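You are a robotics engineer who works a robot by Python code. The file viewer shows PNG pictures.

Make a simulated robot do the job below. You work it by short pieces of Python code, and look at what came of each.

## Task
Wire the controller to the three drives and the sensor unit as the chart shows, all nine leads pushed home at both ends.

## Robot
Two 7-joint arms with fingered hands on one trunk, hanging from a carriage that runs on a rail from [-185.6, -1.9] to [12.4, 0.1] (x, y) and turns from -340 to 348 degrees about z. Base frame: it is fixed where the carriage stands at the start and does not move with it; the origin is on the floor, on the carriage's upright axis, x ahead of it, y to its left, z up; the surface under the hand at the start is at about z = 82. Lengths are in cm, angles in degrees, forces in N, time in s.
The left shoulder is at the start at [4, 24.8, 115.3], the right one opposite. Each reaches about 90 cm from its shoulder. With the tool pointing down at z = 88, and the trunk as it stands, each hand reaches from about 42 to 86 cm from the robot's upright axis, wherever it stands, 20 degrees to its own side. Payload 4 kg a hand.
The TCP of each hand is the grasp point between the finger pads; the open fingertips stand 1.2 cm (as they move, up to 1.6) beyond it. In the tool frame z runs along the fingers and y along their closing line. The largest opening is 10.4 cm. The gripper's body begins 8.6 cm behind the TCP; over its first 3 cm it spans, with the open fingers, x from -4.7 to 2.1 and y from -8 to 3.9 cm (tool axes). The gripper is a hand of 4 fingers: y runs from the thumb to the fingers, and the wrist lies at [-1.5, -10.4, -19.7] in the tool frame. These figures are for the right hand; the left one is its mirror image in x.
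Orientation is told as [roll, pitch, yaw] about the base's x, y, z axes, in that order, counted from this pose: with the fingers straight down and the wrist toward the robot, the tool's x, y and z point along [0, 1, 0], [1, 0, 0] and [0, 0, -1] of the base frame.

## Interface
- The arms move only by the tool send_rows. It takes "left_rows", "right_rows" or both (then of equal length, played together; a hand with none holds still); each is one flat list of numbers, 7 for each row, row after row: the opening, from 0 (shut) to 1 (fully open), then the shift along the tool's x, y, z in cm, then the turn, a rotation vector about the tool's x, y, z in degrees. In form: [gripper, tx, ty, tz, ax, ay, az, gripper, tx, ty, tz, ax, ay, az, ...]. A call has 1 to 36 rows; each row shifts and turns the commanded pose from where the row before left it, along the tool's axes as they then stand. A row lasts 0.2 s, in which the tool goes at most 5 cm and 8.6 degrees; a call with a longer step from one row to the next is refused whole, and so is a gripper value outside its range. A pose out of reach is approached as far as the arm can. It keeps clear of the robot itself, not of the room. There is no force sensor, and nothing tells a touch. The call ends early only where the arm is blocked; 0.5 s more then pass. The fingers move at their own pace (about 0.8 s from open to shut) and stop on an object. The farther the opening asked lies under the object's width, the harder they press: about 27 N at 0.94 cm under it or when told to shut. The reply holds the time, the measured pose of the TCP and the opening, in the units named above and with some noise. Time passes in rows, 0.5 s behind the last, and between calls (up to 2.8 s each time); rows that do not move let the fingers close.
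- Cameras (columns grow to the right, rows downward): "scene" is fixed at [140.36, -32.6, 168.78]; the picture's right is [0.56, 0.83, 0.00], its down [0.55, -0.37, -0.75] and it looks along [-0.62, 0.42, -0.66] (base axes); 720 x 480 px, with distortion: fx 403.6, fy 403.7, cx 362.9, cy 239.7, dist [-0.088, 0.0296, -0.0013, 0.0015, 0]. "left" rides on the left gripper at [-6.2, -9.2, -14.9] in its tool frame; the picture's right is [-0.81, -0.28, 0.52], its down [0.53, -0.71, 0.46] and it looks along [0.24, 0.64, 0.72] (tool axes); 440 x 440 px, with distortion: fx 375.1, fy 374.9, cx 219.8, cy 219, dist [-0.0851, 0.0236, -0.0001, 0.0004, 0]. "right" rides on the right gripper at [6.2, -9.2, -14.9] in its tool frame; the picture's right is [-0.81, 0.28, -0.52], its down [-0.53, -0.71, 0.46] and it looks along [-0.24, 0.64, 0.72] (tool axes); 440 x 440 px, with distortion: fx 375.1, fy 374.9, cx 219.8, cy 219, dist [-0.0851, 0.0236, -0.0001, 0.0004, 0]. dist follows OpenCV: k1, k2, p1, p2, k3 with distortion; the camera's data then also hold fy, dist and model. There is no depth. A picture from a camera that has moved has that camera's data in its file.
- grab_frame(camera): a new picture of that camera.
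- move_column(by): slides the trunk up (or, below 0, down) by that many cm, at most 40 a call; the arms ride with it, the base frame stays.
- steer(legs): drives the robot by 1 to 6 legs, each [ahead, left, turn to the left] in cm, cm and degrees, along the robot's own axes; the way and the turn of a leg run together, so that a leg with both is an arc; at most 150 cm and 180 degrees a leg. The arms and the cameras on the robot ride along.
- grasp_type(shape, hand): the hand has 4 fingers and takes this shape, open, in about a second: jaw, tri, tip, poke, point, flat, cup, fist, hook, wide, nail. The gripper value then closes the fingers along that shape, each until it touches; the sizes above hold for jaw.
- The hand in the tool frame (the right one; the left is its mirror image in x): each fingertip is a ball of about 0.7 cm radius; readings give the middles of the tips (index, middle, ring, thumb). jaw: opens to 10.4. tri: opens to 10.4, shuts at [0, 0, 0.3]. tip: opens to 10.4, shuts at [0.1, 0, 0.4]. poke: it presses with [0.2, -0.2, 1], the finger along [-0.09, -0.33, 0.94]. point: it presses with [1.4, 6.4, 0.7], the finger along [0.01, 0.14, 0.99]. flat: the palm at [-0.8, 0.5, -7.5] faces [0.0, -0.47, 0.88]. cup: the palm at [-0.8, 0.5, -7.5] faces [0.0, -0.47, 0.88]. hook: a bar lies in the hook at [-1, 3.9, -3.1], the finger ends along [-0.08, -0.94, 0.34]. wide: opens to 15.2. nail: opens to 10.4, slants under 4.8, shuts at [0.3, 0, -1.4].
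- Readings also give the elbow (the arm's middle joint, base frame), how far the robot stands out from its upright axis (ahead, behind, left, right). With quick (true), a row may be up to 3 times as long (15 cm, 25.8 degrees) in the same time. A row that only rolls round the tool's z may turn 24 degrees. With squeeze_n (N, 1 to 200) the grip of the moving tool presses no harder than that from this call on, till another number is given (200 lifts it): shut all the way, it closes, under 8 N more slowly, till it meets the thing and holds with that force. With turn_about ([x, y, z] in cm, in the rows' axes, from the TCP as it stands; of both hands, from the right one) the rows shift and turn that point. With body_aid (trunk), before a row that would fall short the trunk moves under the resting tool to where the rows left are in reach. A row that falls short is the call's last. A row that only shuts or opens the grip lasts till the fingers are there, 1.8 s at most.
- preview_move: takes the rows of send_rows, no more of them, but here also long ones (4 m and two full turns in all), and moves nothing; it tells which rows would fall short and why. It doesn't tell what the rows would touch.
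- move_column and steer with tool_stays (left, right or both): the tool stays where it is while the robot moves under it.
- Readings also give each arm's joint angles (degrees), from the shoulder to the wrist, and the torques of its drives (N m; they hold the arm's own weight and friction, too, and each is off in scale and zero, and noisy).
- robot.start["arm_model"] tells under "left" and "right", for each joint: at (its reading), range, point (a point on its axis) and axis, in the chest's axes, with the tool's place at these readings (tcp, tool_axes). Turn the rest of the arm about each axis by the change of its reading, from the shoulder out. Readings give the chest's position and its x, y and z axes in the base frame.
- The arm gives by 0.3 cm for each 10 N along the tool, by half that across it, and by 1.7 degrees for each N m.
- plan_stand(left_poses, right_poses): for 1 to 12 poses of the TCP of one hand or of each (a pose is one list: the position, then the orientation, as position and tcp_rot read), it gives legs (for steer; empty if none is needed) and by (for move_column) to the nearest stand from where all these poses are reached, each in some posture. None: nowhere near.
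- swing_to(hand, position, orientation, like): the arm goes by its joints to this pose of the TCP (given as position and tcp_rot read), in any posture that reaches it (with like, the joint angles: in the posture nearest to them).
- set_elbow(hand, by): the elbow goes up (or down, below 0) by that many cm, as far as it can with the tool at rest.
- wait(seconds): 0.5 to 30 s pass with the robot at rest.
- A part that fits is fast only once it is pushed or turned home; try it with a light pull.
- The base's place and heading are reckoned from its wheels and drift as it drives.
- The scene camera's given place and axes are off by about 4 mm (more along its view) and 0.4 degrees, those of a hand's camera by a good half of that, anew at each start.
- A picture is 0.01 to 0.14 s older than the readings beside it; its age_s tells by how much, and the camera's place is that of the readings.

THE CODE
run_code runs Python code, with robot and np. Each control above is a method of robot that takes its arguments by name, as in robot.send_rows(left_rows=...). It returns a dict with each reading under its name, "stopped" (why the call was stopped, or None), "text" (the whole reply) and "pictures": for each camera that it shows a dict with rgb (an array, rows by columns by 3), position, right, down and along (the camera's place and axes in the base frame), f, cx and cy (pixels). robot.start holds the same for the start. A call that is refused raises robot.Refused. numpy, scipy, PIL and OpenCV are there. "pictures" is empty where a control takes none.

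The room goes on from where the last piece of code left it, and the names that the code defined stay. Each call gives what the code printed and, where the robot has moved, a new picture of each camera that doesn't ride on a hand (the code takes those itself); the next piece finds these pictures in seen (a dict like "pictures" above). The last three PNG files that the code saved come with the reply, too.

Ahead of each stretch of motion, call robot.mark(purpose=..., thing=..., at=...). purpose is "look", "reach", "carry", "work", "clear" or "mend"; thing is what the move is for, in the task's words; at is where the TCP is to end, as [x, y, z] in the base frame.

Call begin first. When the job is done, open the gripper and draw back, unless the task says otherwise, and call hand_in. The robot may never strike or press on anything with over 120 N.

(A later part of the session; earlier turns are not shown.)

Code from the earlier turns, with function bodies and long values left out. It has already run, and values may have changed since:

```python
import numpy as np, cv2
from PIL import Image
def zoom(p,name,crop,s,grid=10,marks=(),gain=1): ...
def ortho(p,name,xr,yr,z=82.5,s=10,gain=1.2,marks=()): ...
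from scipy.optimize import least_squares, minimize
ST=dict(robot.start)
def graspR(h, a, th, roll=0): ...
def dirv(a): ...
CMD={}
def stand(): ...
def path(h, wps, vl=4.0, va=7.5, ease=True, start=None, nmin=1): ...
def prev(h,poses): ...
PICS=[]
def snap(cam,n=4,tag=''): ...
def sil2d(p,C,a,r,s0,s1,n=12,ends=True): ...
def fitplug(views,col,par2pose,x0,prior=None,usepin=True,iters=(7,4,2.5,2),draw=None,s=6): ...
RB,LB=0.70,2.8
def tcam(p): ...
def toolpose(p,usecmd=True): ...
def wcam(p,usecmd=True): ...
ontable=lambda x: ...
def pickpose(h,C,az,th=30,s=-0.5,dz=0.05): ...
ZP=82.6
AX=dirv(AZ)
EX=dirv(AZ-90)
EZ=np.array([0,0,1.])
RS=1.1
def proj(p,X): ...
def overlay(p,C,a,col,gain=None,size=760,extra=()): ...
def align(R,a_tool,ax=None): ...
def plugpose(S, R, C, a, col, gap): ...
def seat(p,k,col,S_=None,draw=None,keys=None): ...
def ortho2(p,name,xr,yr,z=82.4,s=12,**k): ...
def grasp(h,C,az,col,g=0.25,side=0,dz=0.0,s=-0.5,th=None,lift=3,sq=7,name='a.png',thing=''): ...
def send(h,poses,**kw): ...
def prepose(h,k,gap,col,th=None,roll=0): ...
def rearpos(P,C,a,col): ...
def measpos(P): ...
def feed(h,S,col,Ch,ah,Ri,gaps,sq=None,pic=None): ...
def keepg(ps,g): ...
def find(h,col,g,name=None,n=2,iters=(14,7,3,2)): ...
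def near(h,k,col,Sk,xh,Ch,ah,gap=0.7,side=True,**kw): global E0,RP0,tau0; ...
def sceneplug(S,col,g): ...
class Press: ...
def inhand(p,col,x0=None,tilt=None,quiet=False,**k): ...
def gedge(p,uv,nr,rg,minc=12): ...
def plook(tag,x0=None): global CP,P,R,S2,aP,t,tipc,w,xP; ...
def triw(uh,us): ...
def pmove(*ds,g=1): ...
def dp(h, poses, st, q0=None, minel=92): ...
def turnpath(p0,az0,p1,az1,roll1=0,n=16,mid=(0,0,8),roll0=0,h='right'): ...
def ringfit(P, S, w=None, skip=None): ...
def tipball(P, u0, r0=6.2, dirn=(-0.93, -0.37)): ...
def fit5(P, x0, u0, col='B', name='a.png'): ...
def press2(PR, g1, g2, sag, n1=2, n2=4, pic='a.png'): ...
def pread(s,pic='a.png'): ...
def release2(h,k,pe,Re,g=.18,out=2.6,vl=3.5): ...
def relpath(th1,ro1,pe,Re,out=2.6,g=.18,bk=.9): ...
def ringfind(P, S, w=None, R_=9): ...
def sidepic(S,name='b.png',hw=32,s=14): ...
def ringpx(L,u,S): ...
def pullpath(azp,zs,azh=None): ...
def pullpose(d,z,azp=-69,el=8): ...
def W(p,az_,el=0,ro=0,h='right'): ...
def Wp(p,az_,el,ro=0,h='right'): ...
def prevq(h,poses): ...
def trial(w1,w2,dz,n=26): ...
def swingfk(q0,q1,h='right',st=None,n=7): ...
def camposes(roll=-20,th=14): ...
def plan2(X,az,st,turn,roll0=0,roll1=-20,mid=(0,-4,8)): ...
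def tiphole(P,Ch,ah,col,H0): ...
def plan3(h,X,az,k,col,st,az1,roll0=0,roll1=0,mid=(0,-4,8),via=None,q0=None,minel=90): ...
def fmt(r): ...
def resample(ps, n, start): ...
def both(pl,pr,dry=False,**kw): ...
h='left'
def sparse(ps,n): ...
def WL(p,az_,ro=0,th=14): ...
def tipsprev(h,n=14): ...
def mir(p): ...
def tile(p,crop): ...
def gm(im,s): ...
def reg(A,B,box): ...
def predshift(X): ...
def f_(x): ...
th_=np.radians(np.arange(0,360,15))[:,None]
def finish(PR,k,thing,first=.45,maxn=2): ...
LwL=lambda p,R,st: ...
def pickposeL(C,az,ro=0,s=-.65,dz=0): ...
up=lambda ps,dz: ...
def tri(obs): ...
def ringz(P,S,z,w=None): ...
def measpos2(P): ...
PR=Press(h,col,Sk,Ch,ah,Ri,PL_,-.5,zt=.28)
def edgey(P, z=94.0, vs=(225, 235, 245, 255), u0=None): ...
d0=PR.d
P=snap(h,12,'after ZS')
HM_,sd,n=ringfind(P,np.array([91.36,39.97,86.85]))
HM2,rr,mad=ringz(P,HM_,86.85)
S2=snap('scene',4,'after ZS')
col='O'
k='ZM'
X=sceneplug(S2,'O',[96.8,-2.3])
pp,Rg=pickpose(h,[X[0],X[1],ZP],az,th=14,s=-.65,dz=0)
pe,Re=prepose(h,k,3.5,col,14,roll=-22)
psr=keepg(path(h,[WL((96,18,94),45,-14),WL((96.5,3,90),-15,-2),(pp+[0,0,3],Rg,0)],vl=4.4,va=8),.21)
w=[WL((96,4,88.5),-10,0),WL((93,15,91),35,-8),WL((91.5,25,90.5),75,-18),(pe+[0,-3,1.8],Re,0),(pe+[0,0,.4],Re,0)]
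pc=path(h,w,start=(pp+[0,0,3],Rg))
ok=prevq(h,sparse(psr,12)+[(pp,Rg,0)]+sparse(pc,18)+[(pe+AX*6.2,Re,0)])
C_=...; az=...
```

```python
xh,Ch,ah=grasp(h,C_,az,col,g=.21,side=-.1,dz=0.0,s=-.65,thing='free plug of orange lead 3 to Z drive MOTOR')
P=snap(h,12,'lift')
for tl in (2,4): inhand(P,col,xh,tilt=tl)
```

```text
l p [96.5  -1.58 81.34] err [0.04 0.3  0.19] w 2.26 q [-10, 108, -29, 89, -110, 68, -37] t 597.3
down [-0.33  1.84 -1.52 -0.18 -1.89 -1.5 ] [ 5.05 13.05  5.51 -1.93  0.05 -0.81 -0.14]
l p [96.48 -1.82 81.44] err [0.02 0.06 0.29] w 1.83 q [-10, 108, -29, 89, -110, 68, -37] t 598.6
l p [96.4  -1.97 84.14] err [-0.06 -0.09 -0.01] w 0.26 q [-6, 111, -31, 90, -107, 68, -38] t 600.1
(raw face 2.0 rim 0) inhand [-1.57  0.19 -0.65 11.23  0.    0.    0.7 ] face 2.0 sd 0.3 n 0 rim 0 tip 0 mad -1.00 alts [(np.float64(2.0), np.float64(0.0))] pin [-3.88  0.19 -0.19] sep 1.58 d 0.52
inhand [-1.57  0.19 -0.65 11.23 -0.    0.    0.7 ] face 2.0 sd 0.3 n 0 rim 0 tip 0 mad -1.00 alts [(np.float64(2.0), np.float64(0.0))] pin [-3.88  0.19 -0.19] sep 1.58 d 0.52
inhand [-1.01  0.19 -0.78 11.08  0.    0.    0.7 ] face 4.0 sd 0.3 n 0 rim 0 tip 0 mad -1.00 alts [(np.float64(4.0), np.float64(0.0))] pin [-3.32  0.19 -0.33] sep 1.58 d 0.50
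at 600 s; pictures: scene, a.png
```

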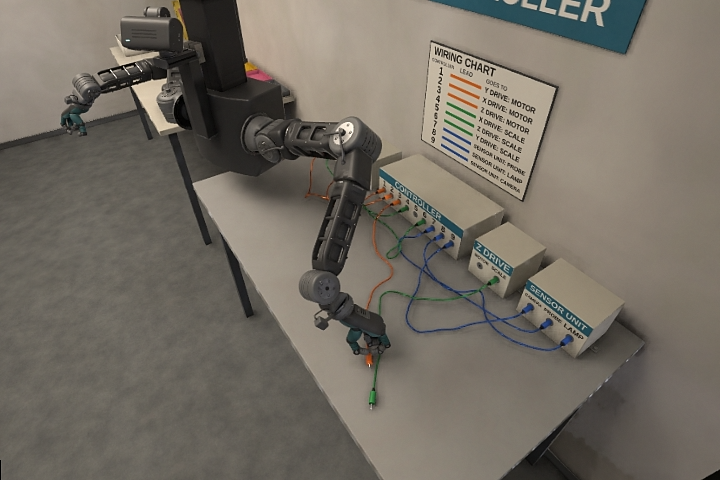

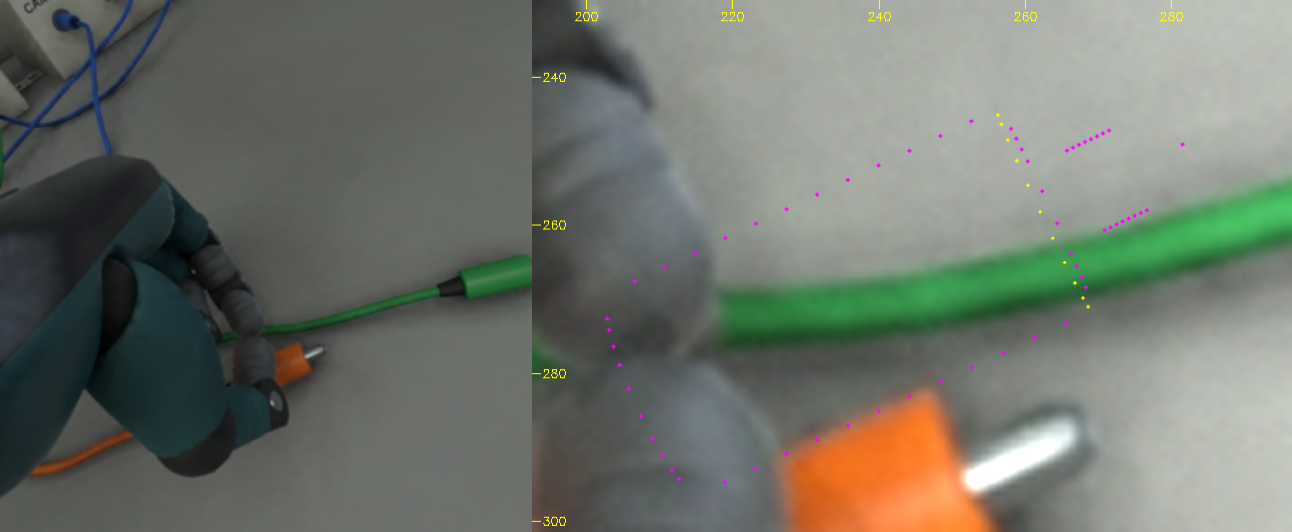

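```python
Po=[p for p in PICS if p['cam']=='left' and p['tag']=='over plug'][-1]
x,C2,a2,info=fitplug([wcam(P)],col,ontable,[C_[0],C_[1],az],iters=(14,7,3,2));print(x,info,'before',C_,az)
ims=[ortho(wcam(p),None,(92,102),(-6,4),z=82.2,s=55,gain=1.7,marks=[pp*[1,1,0]+[0,0,82.2]]) for p in (Po,P)]
Image.fromarray(np.hstack([i[:550,:550] for i in ims])).save('a.png')
S3=snap('scene',16,'miss');ortho2(S3,'b.png',(88,110),(-12,8),z=82.3,s=36,gain=1.2)
print(ST['left_fingertips'])
```

```text
[ 96.59  -1.93 -27.53] n 24 mad 0.11 mean -0.09 before [96.93 -2.1  82.56] -28.542272483684652
[[-0.39, 0.87, -1.28], [0.73, -0.42, -4.78], [2.55, -0.74, -5.53], [-0.36, -0.71, -1.55]]
at 600 s; pictures: a.png, b.png
```

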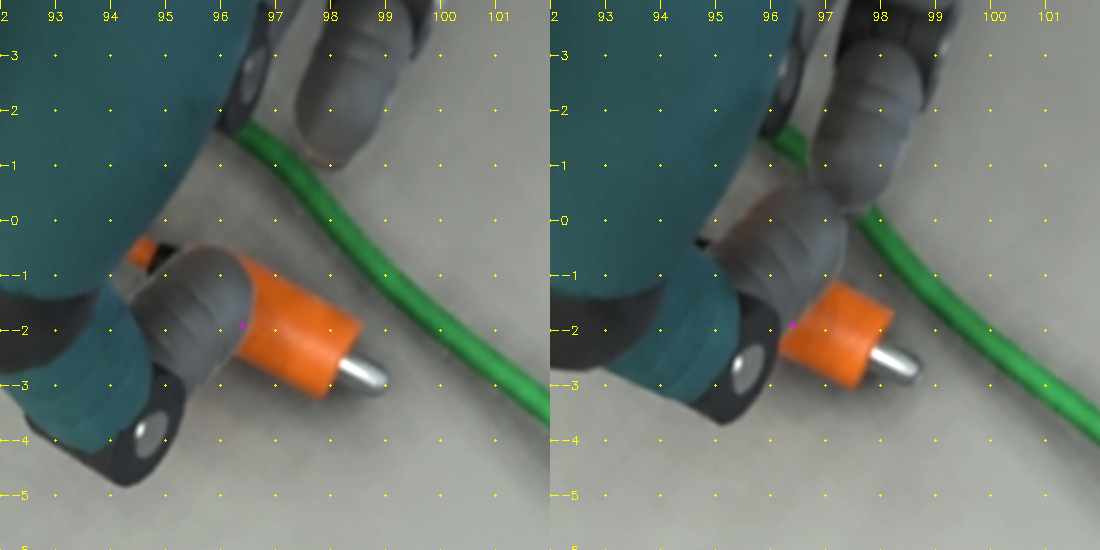

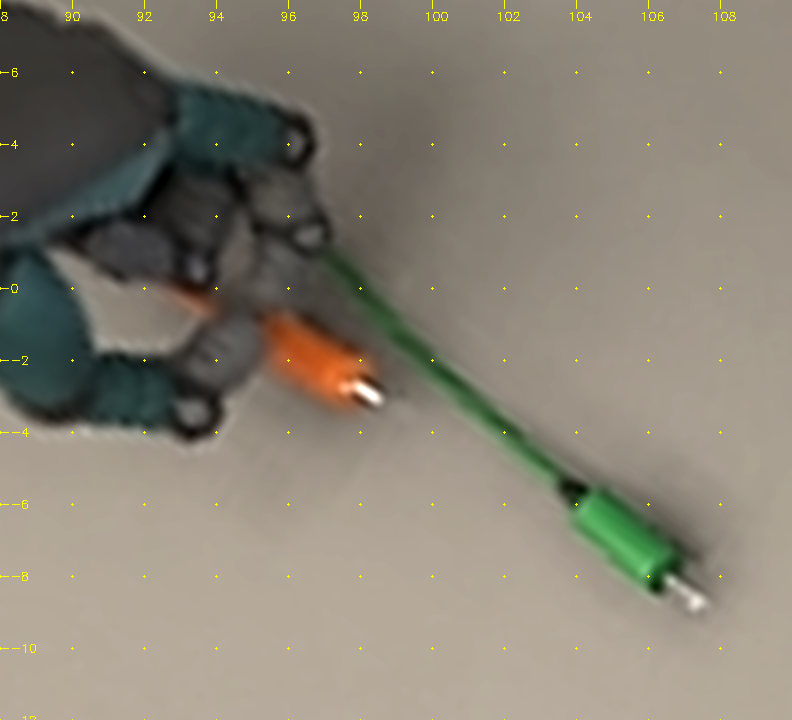

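```python
C_=np.array([x[0],x[1],ZP]);az=x[2];g=.19
pp,Rg=pickposeL(C_-.08*dirv(az+90),az,3,s=-.7,dz=.08)
print('index, thumb',pp+Rg@[-.25,1.65,-1.38],pp+Rg@[-.25,-1.75,-1.5])
robot.mark(purpose='mend',thing='free plug of orange lead 3',at=pp.tolist())
p0,R0_=CMD[h]
send(h,[(pp+[0,0,2.6],Rg,g),(pp+[0,0,1.9],Rg,g),(pp+[0,0,1.3],Rg,g)])
P=snap(h,6,'over plug');x,C2,a2,info=fitplug([wcam(P)],col,ontable,[C_[0],C_[1],az],iters=(7,3,2));print(x,info,ST['left_fingertips'])
Image.fromarray(np.hstack([np.clip(cv2.resize(P['rgb'],(550,550))*1.5,0,255).astype(np.uint8),ortho(wcam(P),None,(92,102),(-6,4),z=82.2,s=55,gain=1.7)[:550,:550]])).save('a.png')
print('tips lateral from plug axis',[(measpos(P)+P['tcp'][1]@t-np.r_[x[:2],0]-(measpos(P)-P['cmd'][0]))@dirv(x[2]+90) for t in P['tips'][[0,3]]])
```

```text
index, thumb [96.76 -0.18 82.72] [95.16 -3.18 82.65]
l p [96.18 -1.45 82.58] err [0.07 0.16 0.05] w 2.0 q [-10, 109, -28, 90, -111, 71, -35] t 601.1
[ 96.59  -1.96 -27.91] n 35 mad 0.24 mean -0.07 [[-0.33, 1.69, -1.35], [0.73, -0.42, -4.78], [2.55, -0.74, -5.53], [-0.32, -1.79, -1.5]]
tips lateral from plug axis [np.float64(1.6874108682880624), np.float64(-1.7950759301080863)]
at 601 s; pictures: scene, a.png
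```

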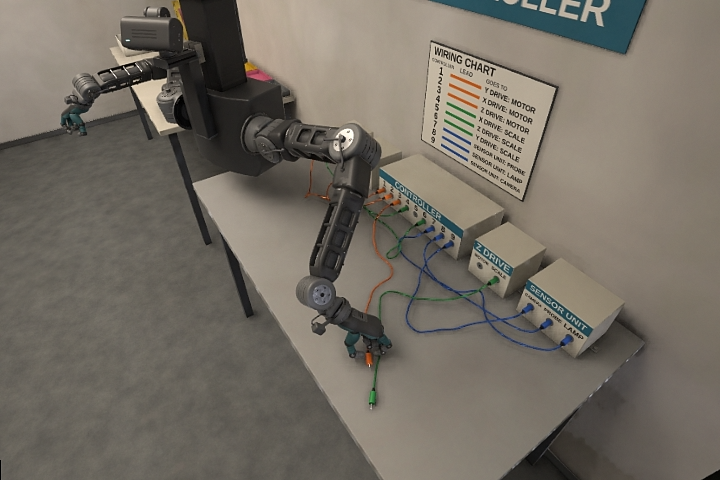

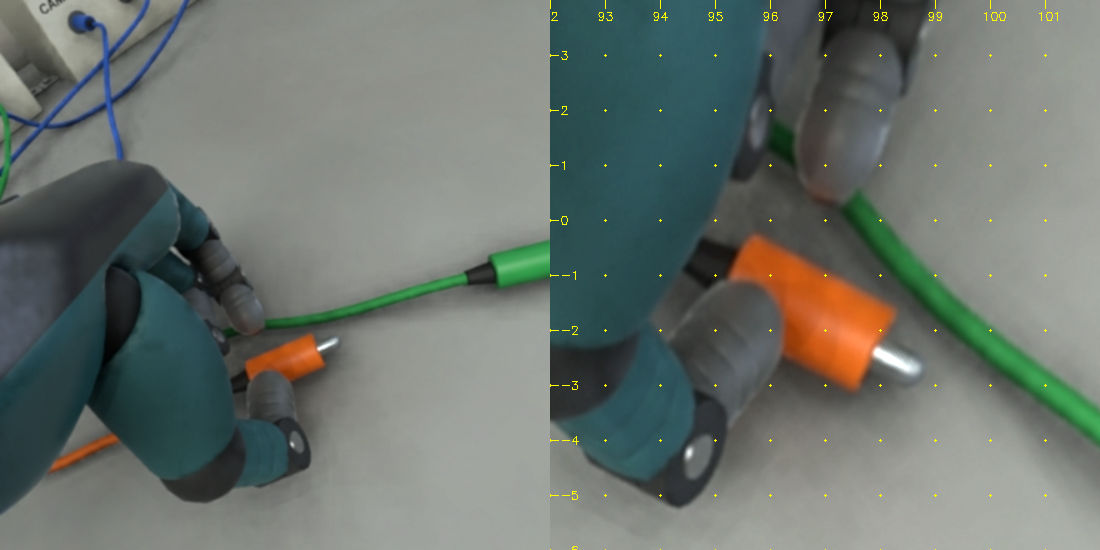

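```python
pp=pp-.1*dirv(az+90)
send(h,[(pp+[0,0,.6],Rg,g),(pp,Rg,g)]);print(ST['left_fingertips'])
send(h,[(pp,Rg,0.0)],squeeze_n=8);print(ST['left_fingertips'])
P=snap(h,4,'closed')
if ST['left_gripper_width']<1.55:
    robot.mark(purpose='carry',thing='free plug of orange lead 3 to Z drive MOTOR',at=(pp+[0,0,3]).tolist())
    send(h,path(h,[(pp+[0,0,3],Rg,0)],vl=1.0))
    P=snap(h,12,'lift');xh,Ch,ah=inhand(P,col)
    Image.fromarray(np.hstack([cv2.resize(P['rgb'],(532,532)),cv2.resize(overlay(tcam(P),Ch,ah,col),(760,532))])).save('a.png')
else: zoom(P,'a.png',(160,200,300,350),6,gain=1.8)
```

```text
l p [96.05 -1.6  81.45] err [-0.02  0.1   0.22] w 1.98 q [-12, 107, -26, 90, -112, 71, -35] t 601.8
[[-0.33, 1.69, -1.35], [0.73, -0.42, -4.78], [2.55, -0.74, -5.53], [-0.26, -1.72, -1.66]]
l p [96.07 -1.57 81.38] err [0.   0.13 0.15] w 0.95 q [-12, 107, -26, 90, -112, 71, -35] t 603.1
[[-0.24, 1.1, -1.38], [0.86, -0.36, -5.28], [2.47, -0.77, -5.99], [-0.3, -1.33, -1.54]]
l p [96.11 -1.63 84.24] err [0.04 0.07 0.01] w 0.91 q [-9, 111, -29, 91, -109, 71, -36] t 604.5
(raw face 13.5 rim 0) inhand [-0.84 -0.1  -1.16  5.39 -6.93 -0.69  0.17] face 13.5 sd 0.2 n 47 rim 0 tip 1 mad 0.16 alts [(np.float64(13.5), np.float64(0.92))] pin [-3.16 -0.39 -0.94] sep 2.36 d 0.22
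at 605 s; pictures: scene, a.png
```

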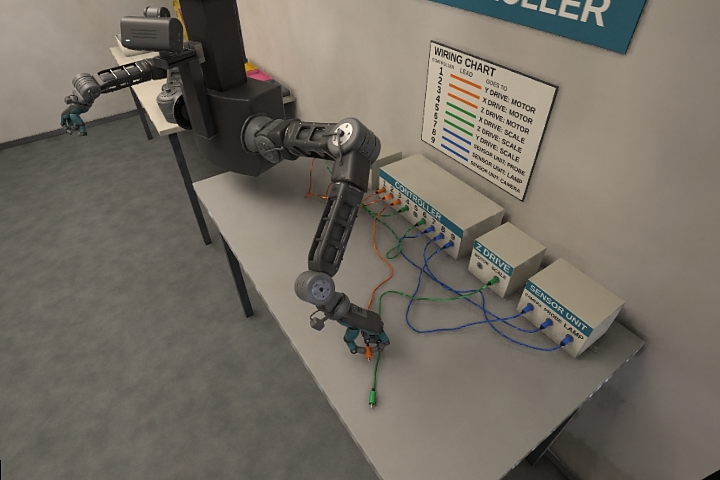

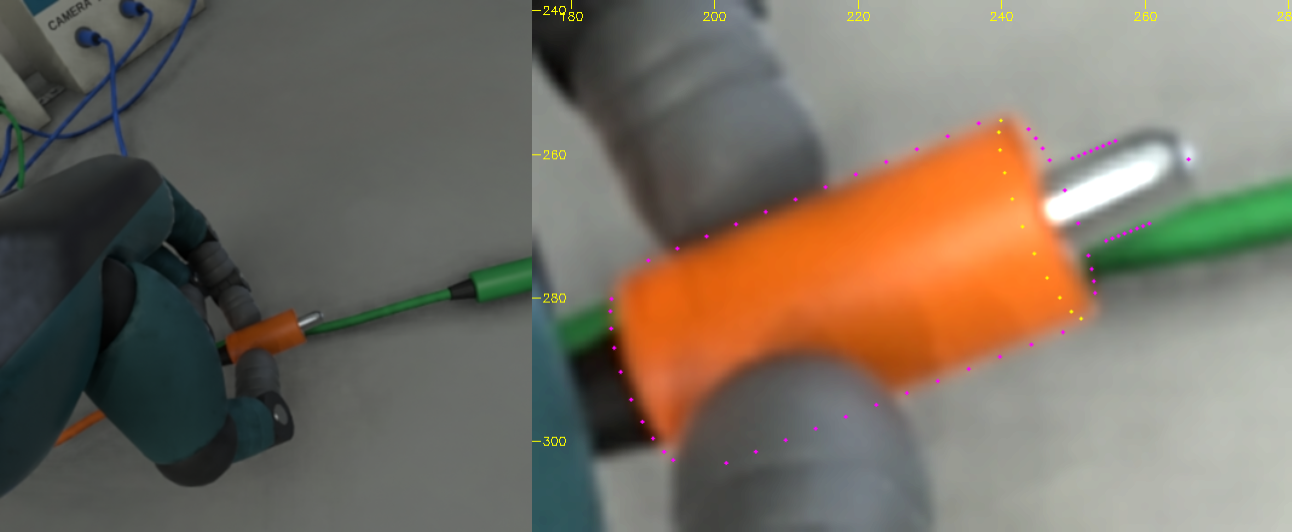

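```python
xh,Ch,ah=inhand(P,col,tilt=3.5)
pe2=pe+[0,0,.8]
w=[WL((96,4,88.5),-10,0),WL((93,15,91.5),35,-8),WL((91.5,25,91),75,-18),(pe2+[0,-3,1.6],Re,0),(pe2,Re,0)]
ps=keepg(path(h,w,vl=3.0),0)
robot.mark(purpose='carry',thing='free plug of orange lead 3 to Z drive MOTOR',at=pe2.tolist())
if prev(h,ps+[(pe+AX*3,Re,0),(pe+AX*6.2,Re,0)]): send(h,ps,squeeze_n=10)
print(ST['left_elbow'],stand())
S=snap('scene',3,'pre ZM'); ortho2(S,'c.png',(40,125),(-14,45),z=82.5,s=12)
PL_=P=snap(h,24,'look ZM');xh,Ch,ah=inhand(P,col,xh);Hm,sd,n=ringfind(P,np.array([91.35,40.0,86.85]));print(Hm,sd,n,ringz(P,Hm,86.85),measpos(P)-P['cmd'][0])
Image.fromarray(np.hstack([np.clip(cv2.resize(P['rgb'],(532,532))*1.4,0,255).astype(np.uint8),cv2.resize(overlay(tcam(P),Ch,ah,col),(760,532))])).save('a.png')
zoom(P,'b.png',(226,240,272,290),15,gain=2.0,grid=5);
```

```text
inhand [-0.81 -0.06 -1.08 13.67 -1.68 -0.57 -0.19] face 3.6 sd 0.2 n 53 rim 1 tip 1 mad 0.19 alts [(np.float64(3.6), np.float64(1.63))] pin [-3.09 -0.13 -0.53] sep 2.36 d 0.22
preview: 21 every row is in reach
l p [91.9  33.69 86.94] err [-0.1  -0.06  0.18] w 0.79 q [24, 116, -89, 58, -43, 77, 5] t 608.8
[62.99, 21.79, 122.5] (11.98, 0.05, np.float64(-67.45064910192403), 112.25)
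(raw face 10.2 rim 1) inhand [-0.83 -0.03 -0.83  6.35 -0.43 -0.56 -0.83] face 9.0 sd 0.2 n 50 rim 1 tip 1 mad 0.25 alts [(np.float64(9.0), np.float64(1.62))] pin [-3.17 -0.04 -0.57] sep 2.40 d 0.57
[91.22 39.93 86.72] [0.01 0.01 0.06] 48 (array([91.25, 39.91, 86.85]), np.float64(1.0922786091810353), np.float64(0.07240531721510646)) [-0.06 -0.01  0.17]
at 609 s; pictures: scene, c.png, a.png, b.png
```

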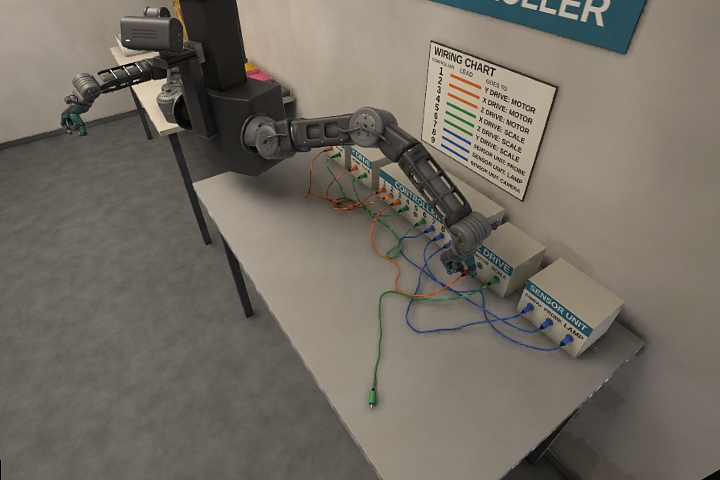

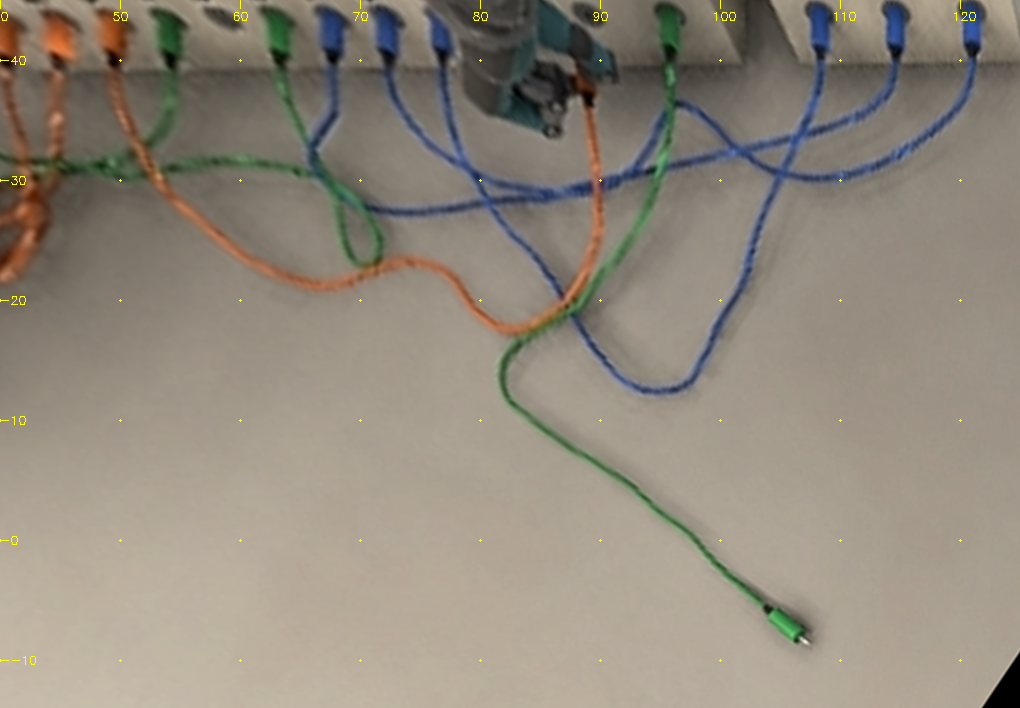

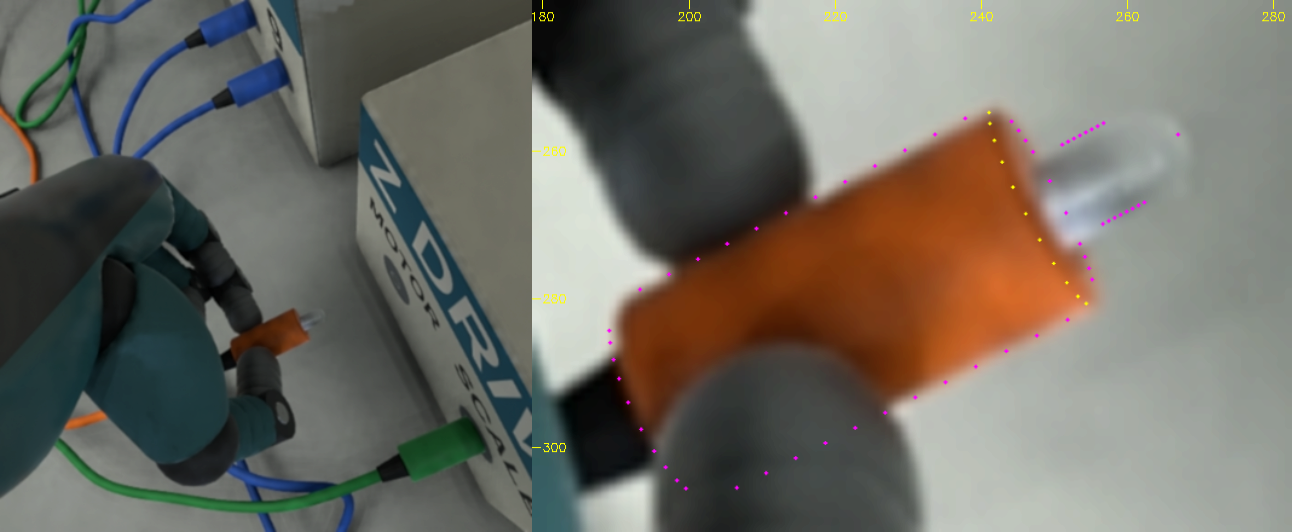

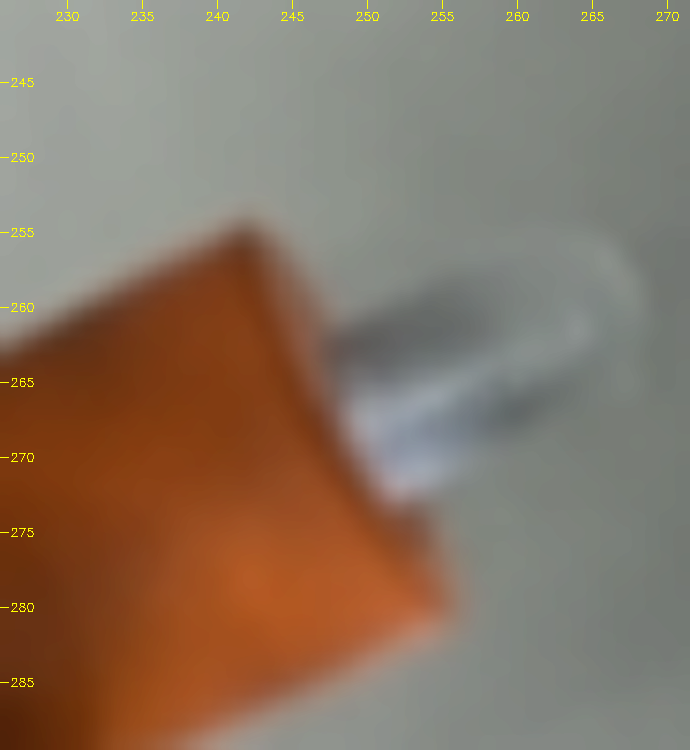

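```python
xh,Ch,ah=inhand(P,col,xh,tilt=6.5);print(proj(tcam(P),Ch+ah*2.35),proj(tcam(P),Ch+ah*1.4))
Hm=np.array([91.25,39.91,86.85]);Sk=Hm-(measpos(P)-P['cmd'][0])
robot.mark(purpose='carry',thing='orange lead 3 into Z drive MOTOR',at=plugpose(Sk,align(CMD[h][1],ah),Ch,ah,col,0).tolist())
Ri,r2=near(h,k,col,Sk,xh,Ch,ah,side=False)
P=snap(h,20,'near ZM');RP0=rearpos(P,Ch,ah,col);print('RP0',RP0)
tip=measpos(P)+toolpose(P,False)[1]@(Ch+ah*2.35);print('tip-hole',tip-Hm)
w_=wcam(P,False);zoom(P,'b.png',(190,205,320,305),8,gain=2.0,grid=20,marks=[proj(w_,Hm),proj(w_,Hm-.7*AX),proj(w_,Hm-2*AX),tuple(proj(w_,tip))+((0,255,255),)]+list(proj(w_,Hm+RS*(np.cos(th_[::3])*EX+np.sin(th_[::3])*EZ))));
```

```text
inhand [-0.85 -0.02 -0.83  8.65  0.03 -0.52  0.46] face 6.6 sd 0.2 n 50 rim 1 tip 1 mad 0.23 alts [(np.float64(6.6), np.float64(1.98))] pin [-3.18 -0.02 -0.47] sep 2.40 d 0.55
[267.83 258.  ] [249.37 267.16]
l p [91.8  36.21 85.96] err [0.12 0.05 0.16] w 0.86 q [30, 115, -97, 53, -38, 76, -5] t 609.7
(raw face 10.5 rim 1) inhand [-0.81 -0.03 -0.88  5.86  0.05 -0.18 -0.32] face 9.2 sd 0.2 n 48 rim 1 tip 1 mad 0.26 alts [(np.float64(9.2), np.float64(1.61))] pin [-3.15 -0.03 -0.64] sep 2.39 d 0.49
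err look [-0.06 -0.01  0.17] near [0.14 0.02 0.15] pin moved (base) [-0.06 -0.05  0.15]
RP0 -0.04000000000000059
tip-hole [ 0.23 -0.67 -0.  ]
at 610 s; pictures: scene, a.png, b.png
```

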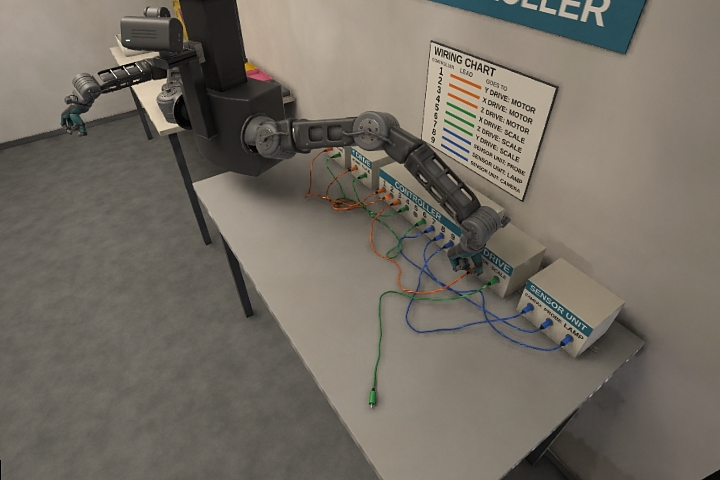

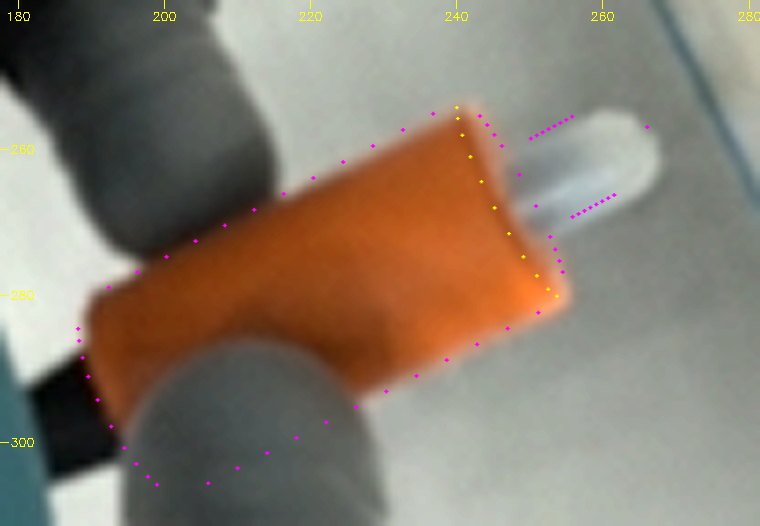

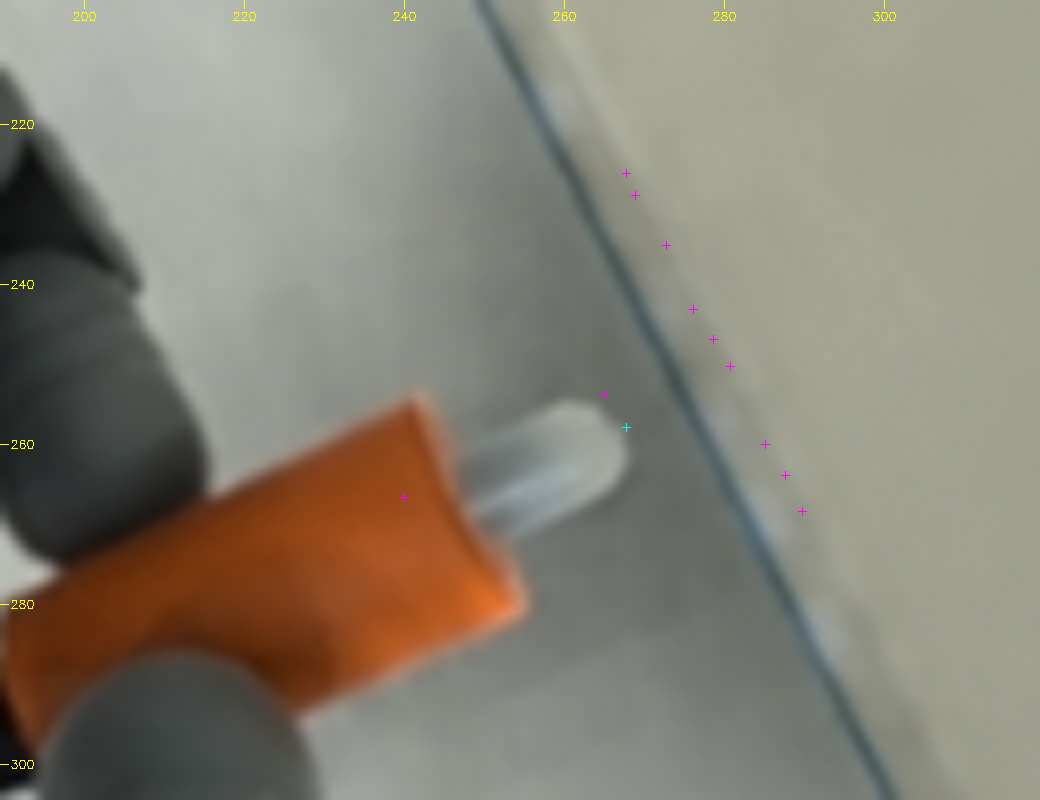

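```python
def plugx(P,C0,col,s0=-1.3,s1=0.0,z=86.85):
    # x of a seated plug from its two side edges, z fixed
    w=wcam(P,False);x=C0[0]
    for rg in (7,3,2):
        def U(x):
            u,N=sil2d(w,np.array([x,C0[1],z]),AX,RB,s0,s1,8,False);return u,N
        u,N=U(x);E=gedge(w,u,N,rg);r=least_squares(lambda x:np.nan_to_num(((E-U(x[0])[0])*N).sum(1)),[x],loss='soft_l1',f_scale=.4);x=r.x[0]
    return round(x,3),np.round(r.fun,1),u
for p in (PL_,P):
    a=plugx(p,[97.7,38.6],'G',-1.25,-.4);b=plugx(p,[79.75,38.4],'B',-1.25,-.2);print(a[:2],b[:2])
Image.fromarray(np.hstack([zoom(p,None,(0,0,440,440),1.6,gain=1.5,grid=0,marks=list(plugx(p,[97.7,38.6],'G',-1.25,-.4)[2])+list(plugx(p,[79.75,38.4],'B',-1.25,-.2)[2])) for p in (PL_,P)])).save('a.png')
```

```text
(np.float64(97.669), array([-1. , -1. , -1. , -1.1, -0.5, -0.5, -0.5, -0.6, -0.8, -0.8, -0.8, -0.7, -0.7, -0.6, -1.1, -1.1])) (np.float64(79.695), array([-0.4, -0.5, -0.5, -0.5, -0.6, -0.5, -0.7, -0.8, -0.6, -0.6, -0.5, -0.4, -0.5, -0.6, -0.7, -0.7]))
(np.float64(97.733), array([-0.7, -0.5, -0.7, -0.7, -0.7, -0.7, -0.6, -0.6, -0.8, -0.7, -0.8, -0.8, -0.7, -0.8, -0.7, -0.8])) (np.float64(79.735), array([-0.4, -0.6, -0.6, -0.5, -0.5, -0.5, -0.6, -0.8, -0.6, -0.7, -0.6, -0.5, -0.4, -0.6, -0.6, -0.5]))
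at 610 s; pictures: a.png
```

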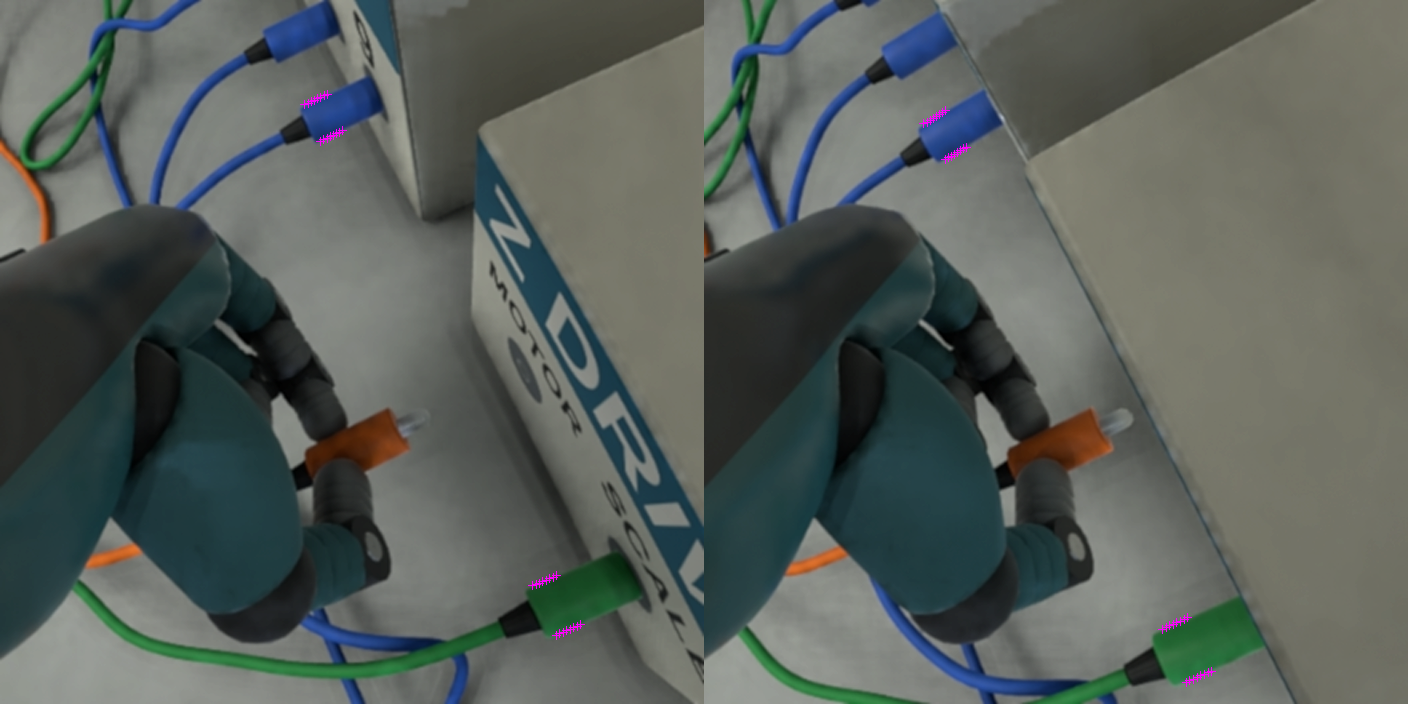

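```python
o0=np.array([-.16,0,-.03]);H2=Hm+[.05,0,0]
robot.mark(purpose='work',thing='push orange lead 3 home in Z drive MOTOR',at=plugpose(Sk,Ri,Ch,ah,col,-.95).tolist())
d,F=feed(h,Sk+o0,col,Ch,ah,Ri,(.4,.05,-.25,-.5));print(d,F)
P=snap(h,8,'feed');zoom(P,'b.png',(160,200,300,320),7,gain=2.0,grid=20,marks=list(sil2d(tcam(P),Ch,ah,RB,-LB/2,LB/2)[0]))
dx=(plugx(P,[97.7,38.6],'G',-1.25,-.7)[0]-97.669+plugx(P,[79.75,38.4],'B',-1.25,-.7)[0]-79.695)/2
PR=Press(h,col,Sk,Ch,ah,Ri,PL_,-.5,zt=.5);PR.Sm=Hm+[dx,0,0];PR.o=o0;PR.e=PR.lat(P);print('dx',dx,PR.e, rearpos(P,Ch,ah,col)-RP0)
print('tip-hole',measpos(P)+toolpose(P,False)[1]@(Ch+ah*2.35)-PR.Sm)
```

```text
l p [91.61 37.24 85.88] err [ 0.1  -0.12  0.11] w 0.87 q [31, 114, -99, 51, -37, 77, -6] t 611.0
force [-0.2 -3.1 -0. ] cmd depth 0.50 lag -0.19 shift -0.10 -> depth 0.21 of 0.95
0.21175659400925362 -3.072641340023741
dx 7.105427357601002e-15 [-0.03  0.   -0.14] -0.09000000000000008
tip-hole [ 0.04  0.33 -0.08]
at 611 s; pictures: scene, b.png
```

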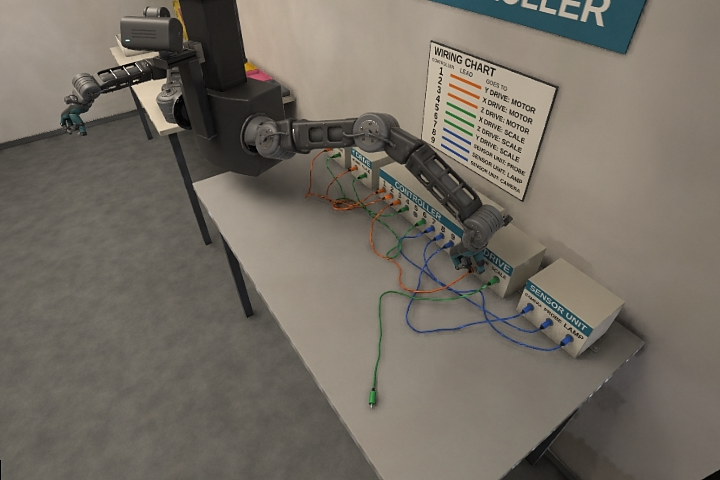

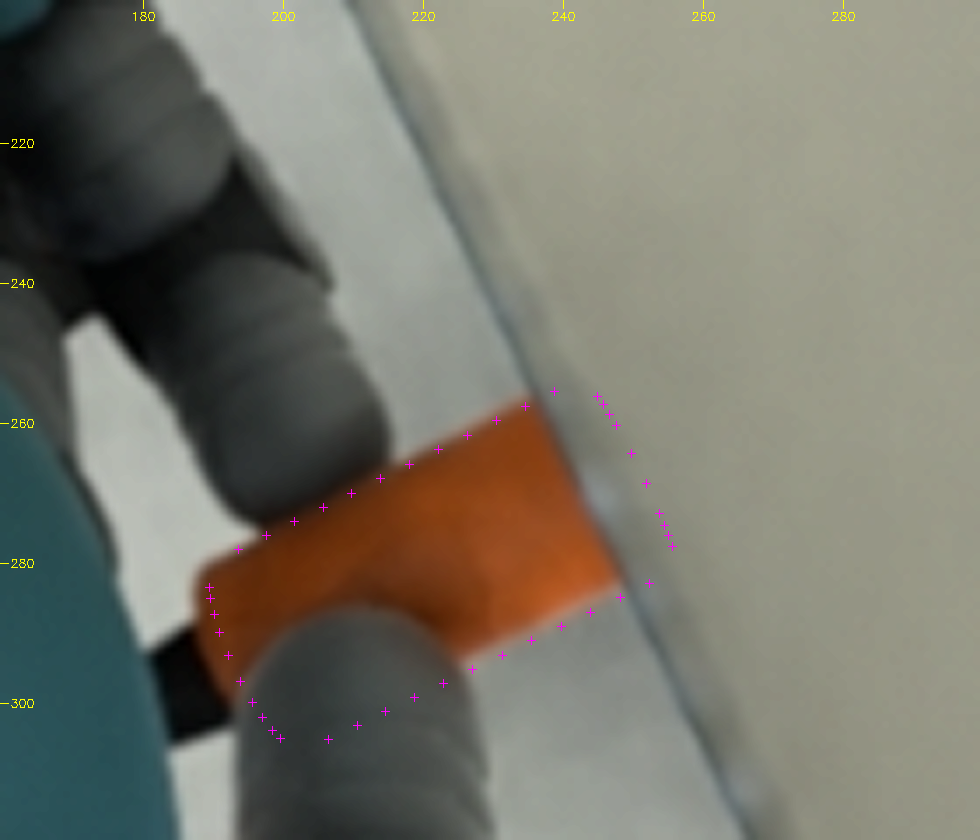

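```python
PR.zt=.45;PR.slip=.1
PR.go(-2.15,np.array([0,0,.37]),n=4,sq=200,pic=None);print(PR.F)
P=snap(h,6,'feed');zoom(P,'b.png',(160,200,300,320),7,gain=2.0,grid=20,marks=list(sil2d(tcam(P),PR.Ch-PR.slip*PR.ah,PR.ah,RB,-LB/2,LB/2)[0]));
```

```text
l p [91.74 38.14 85.86] err [ 0.25 -0.87 -0.28] w 0.69 q [33, 113, -102, 48, -35, 78, -9] t 612.2
force [ -1.  -13.9  -0. ] cmd 2.15 lag -0.91 sh -0.34 -> depth 0.90 of 0.95 lateral [ 0.02  0.   -0.06] sep 2.27
-13.895573750809522
at 612 s; pictures: scene, b.png
```

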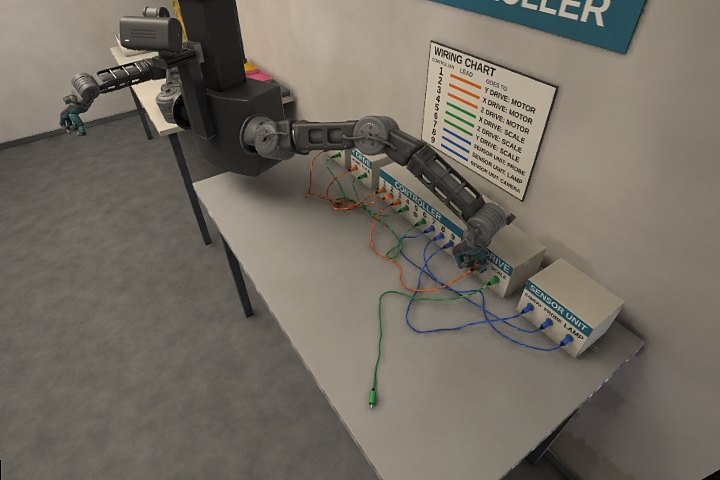

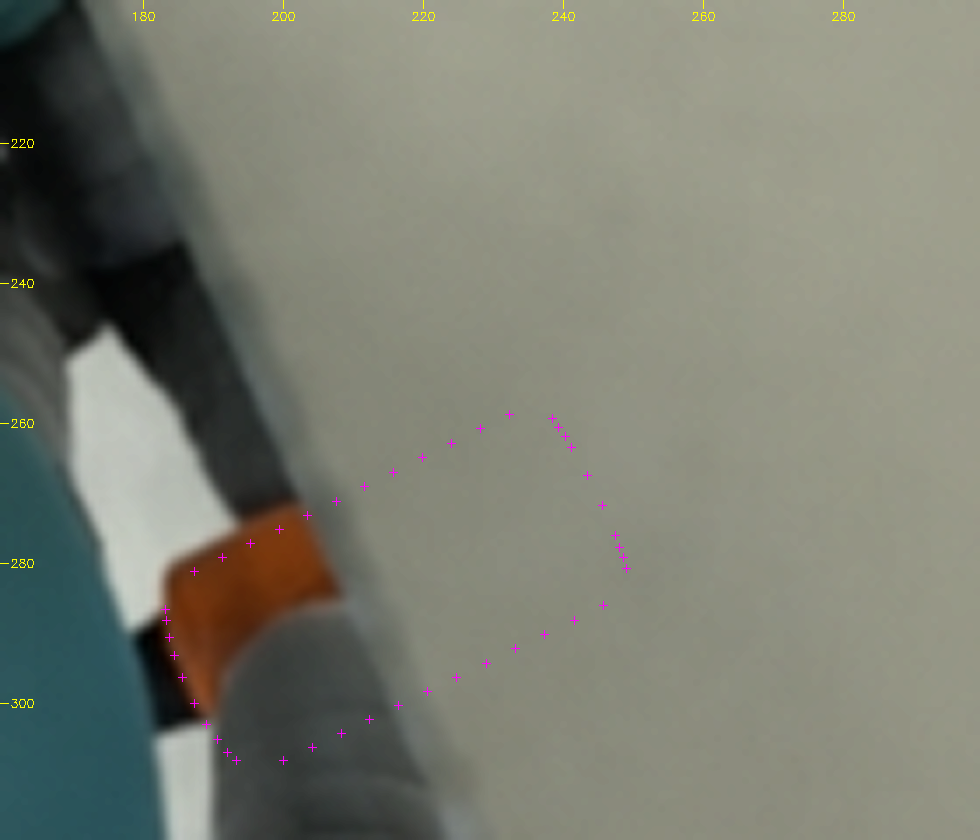

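```python
d0=PR.d;PR.go(PR.g-.35,np.array([-.02,0,.12]),n=1,pic=None);print(PR.F)
if PR.d-d0<.12 and PR.F<-15:
    robot.mark(purpose='work',thing='light pull on orange lead 3 at Z drive MOTOR',at=(CMD[h][0]-1.9*AX).tolist())
    g=-(PR.d+PR.slip-.15-.58);PR.go(g,-PR.e*.5+(PR.lag-.35)*np.array([-.07,0,.36]),n=2,pic=None);print(PR.F)
P=snap(h,6,'feed');zoom(P,'b.png',(160,200,300,320),7,gain=2.0,grid=20,marks=list(sil2d(tcam(P),PR.Ch-PR.slip*PR.ah,PR.ah,RB,-LB/2,LB/2)[0]));
```

```text
l p [91.69 38.2  85.88] err [ 0.22 -1.16 -0.38] w 0.68 q [33, 113, -102, 48, -35, 78, -9] t 612.7
force [ -1.5 -17.   -2. ] cmd 2.50 lag -1.17 sh -0.42 -> depth 0.91 of 0.95 lateral [-0.07  0.   -0.09] sep 2.15
-17.024409309654246
l p [91.82 37.96 85.95] err [0.19 0.5  0.19] w 0.62 q [31, 114, -100, 50, -36, 77, -7] t 613.6
force [ 0.7  3.6 -0.7] cmd 0.60 lag 0.40 sh -0.11 -> depth 0.89 of 0.95 lateral [ 0.14  0.   -0.01] sep 2.19
3.6235075923079165
at 614 s; pictures: scene, b.png
```

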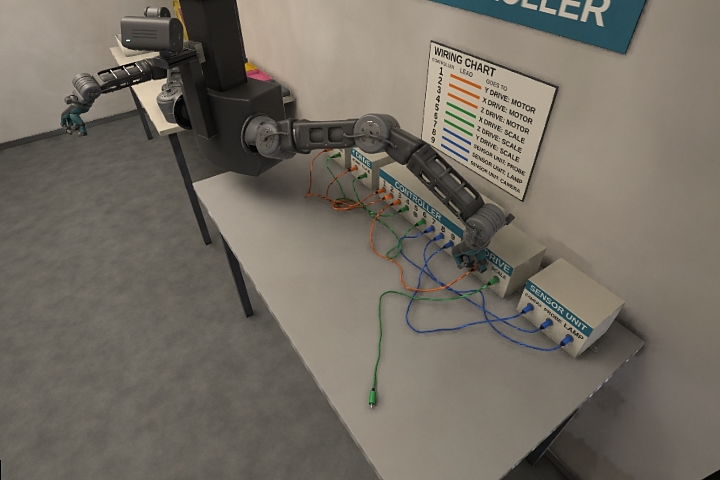

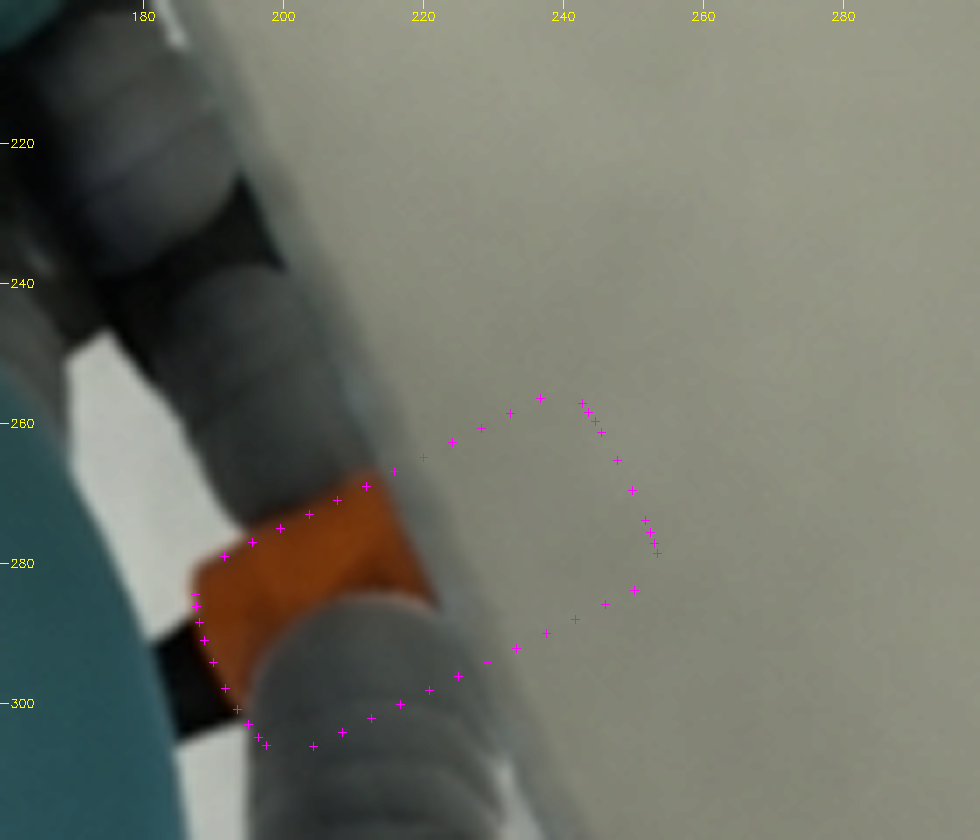

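```python
release2(h,k,CMD[h][0]+[-1,-6,6],graspR(h,AX,20,-20),g=.16)
P=snap(h,12,'after ZM')
seat(P,k,col,{k:Hm-(measpos(P)-P['cmd'][0])},draw='b.png')
Image.fromarray(np.clip(cv2.resize(P['rgb'],(880,880),interpolation=cv2.INTER_CUBIC)*1.5,0,255).astype(np.uint8)).save('a.png')
S2=snap('scene',4,'after ZM');ortho2(S2,'c.png',(40,125),(-14,45),z=82.5,s=12);
```

```text
preview: 7 every row is in reach
l p [90.72 31.27 91.98] err [ 0.09 -0.19  0.22] w 1.76 q [16, 122, -79, 64, -46, 81, 13] t 615.5
seat ZM gap 0.04 [ 2.03 10.18  0.1   0.06] n 44 mad 0.27 mean -0.02
at 615 s; pictures: scene, b.png, a.png, c.png
```

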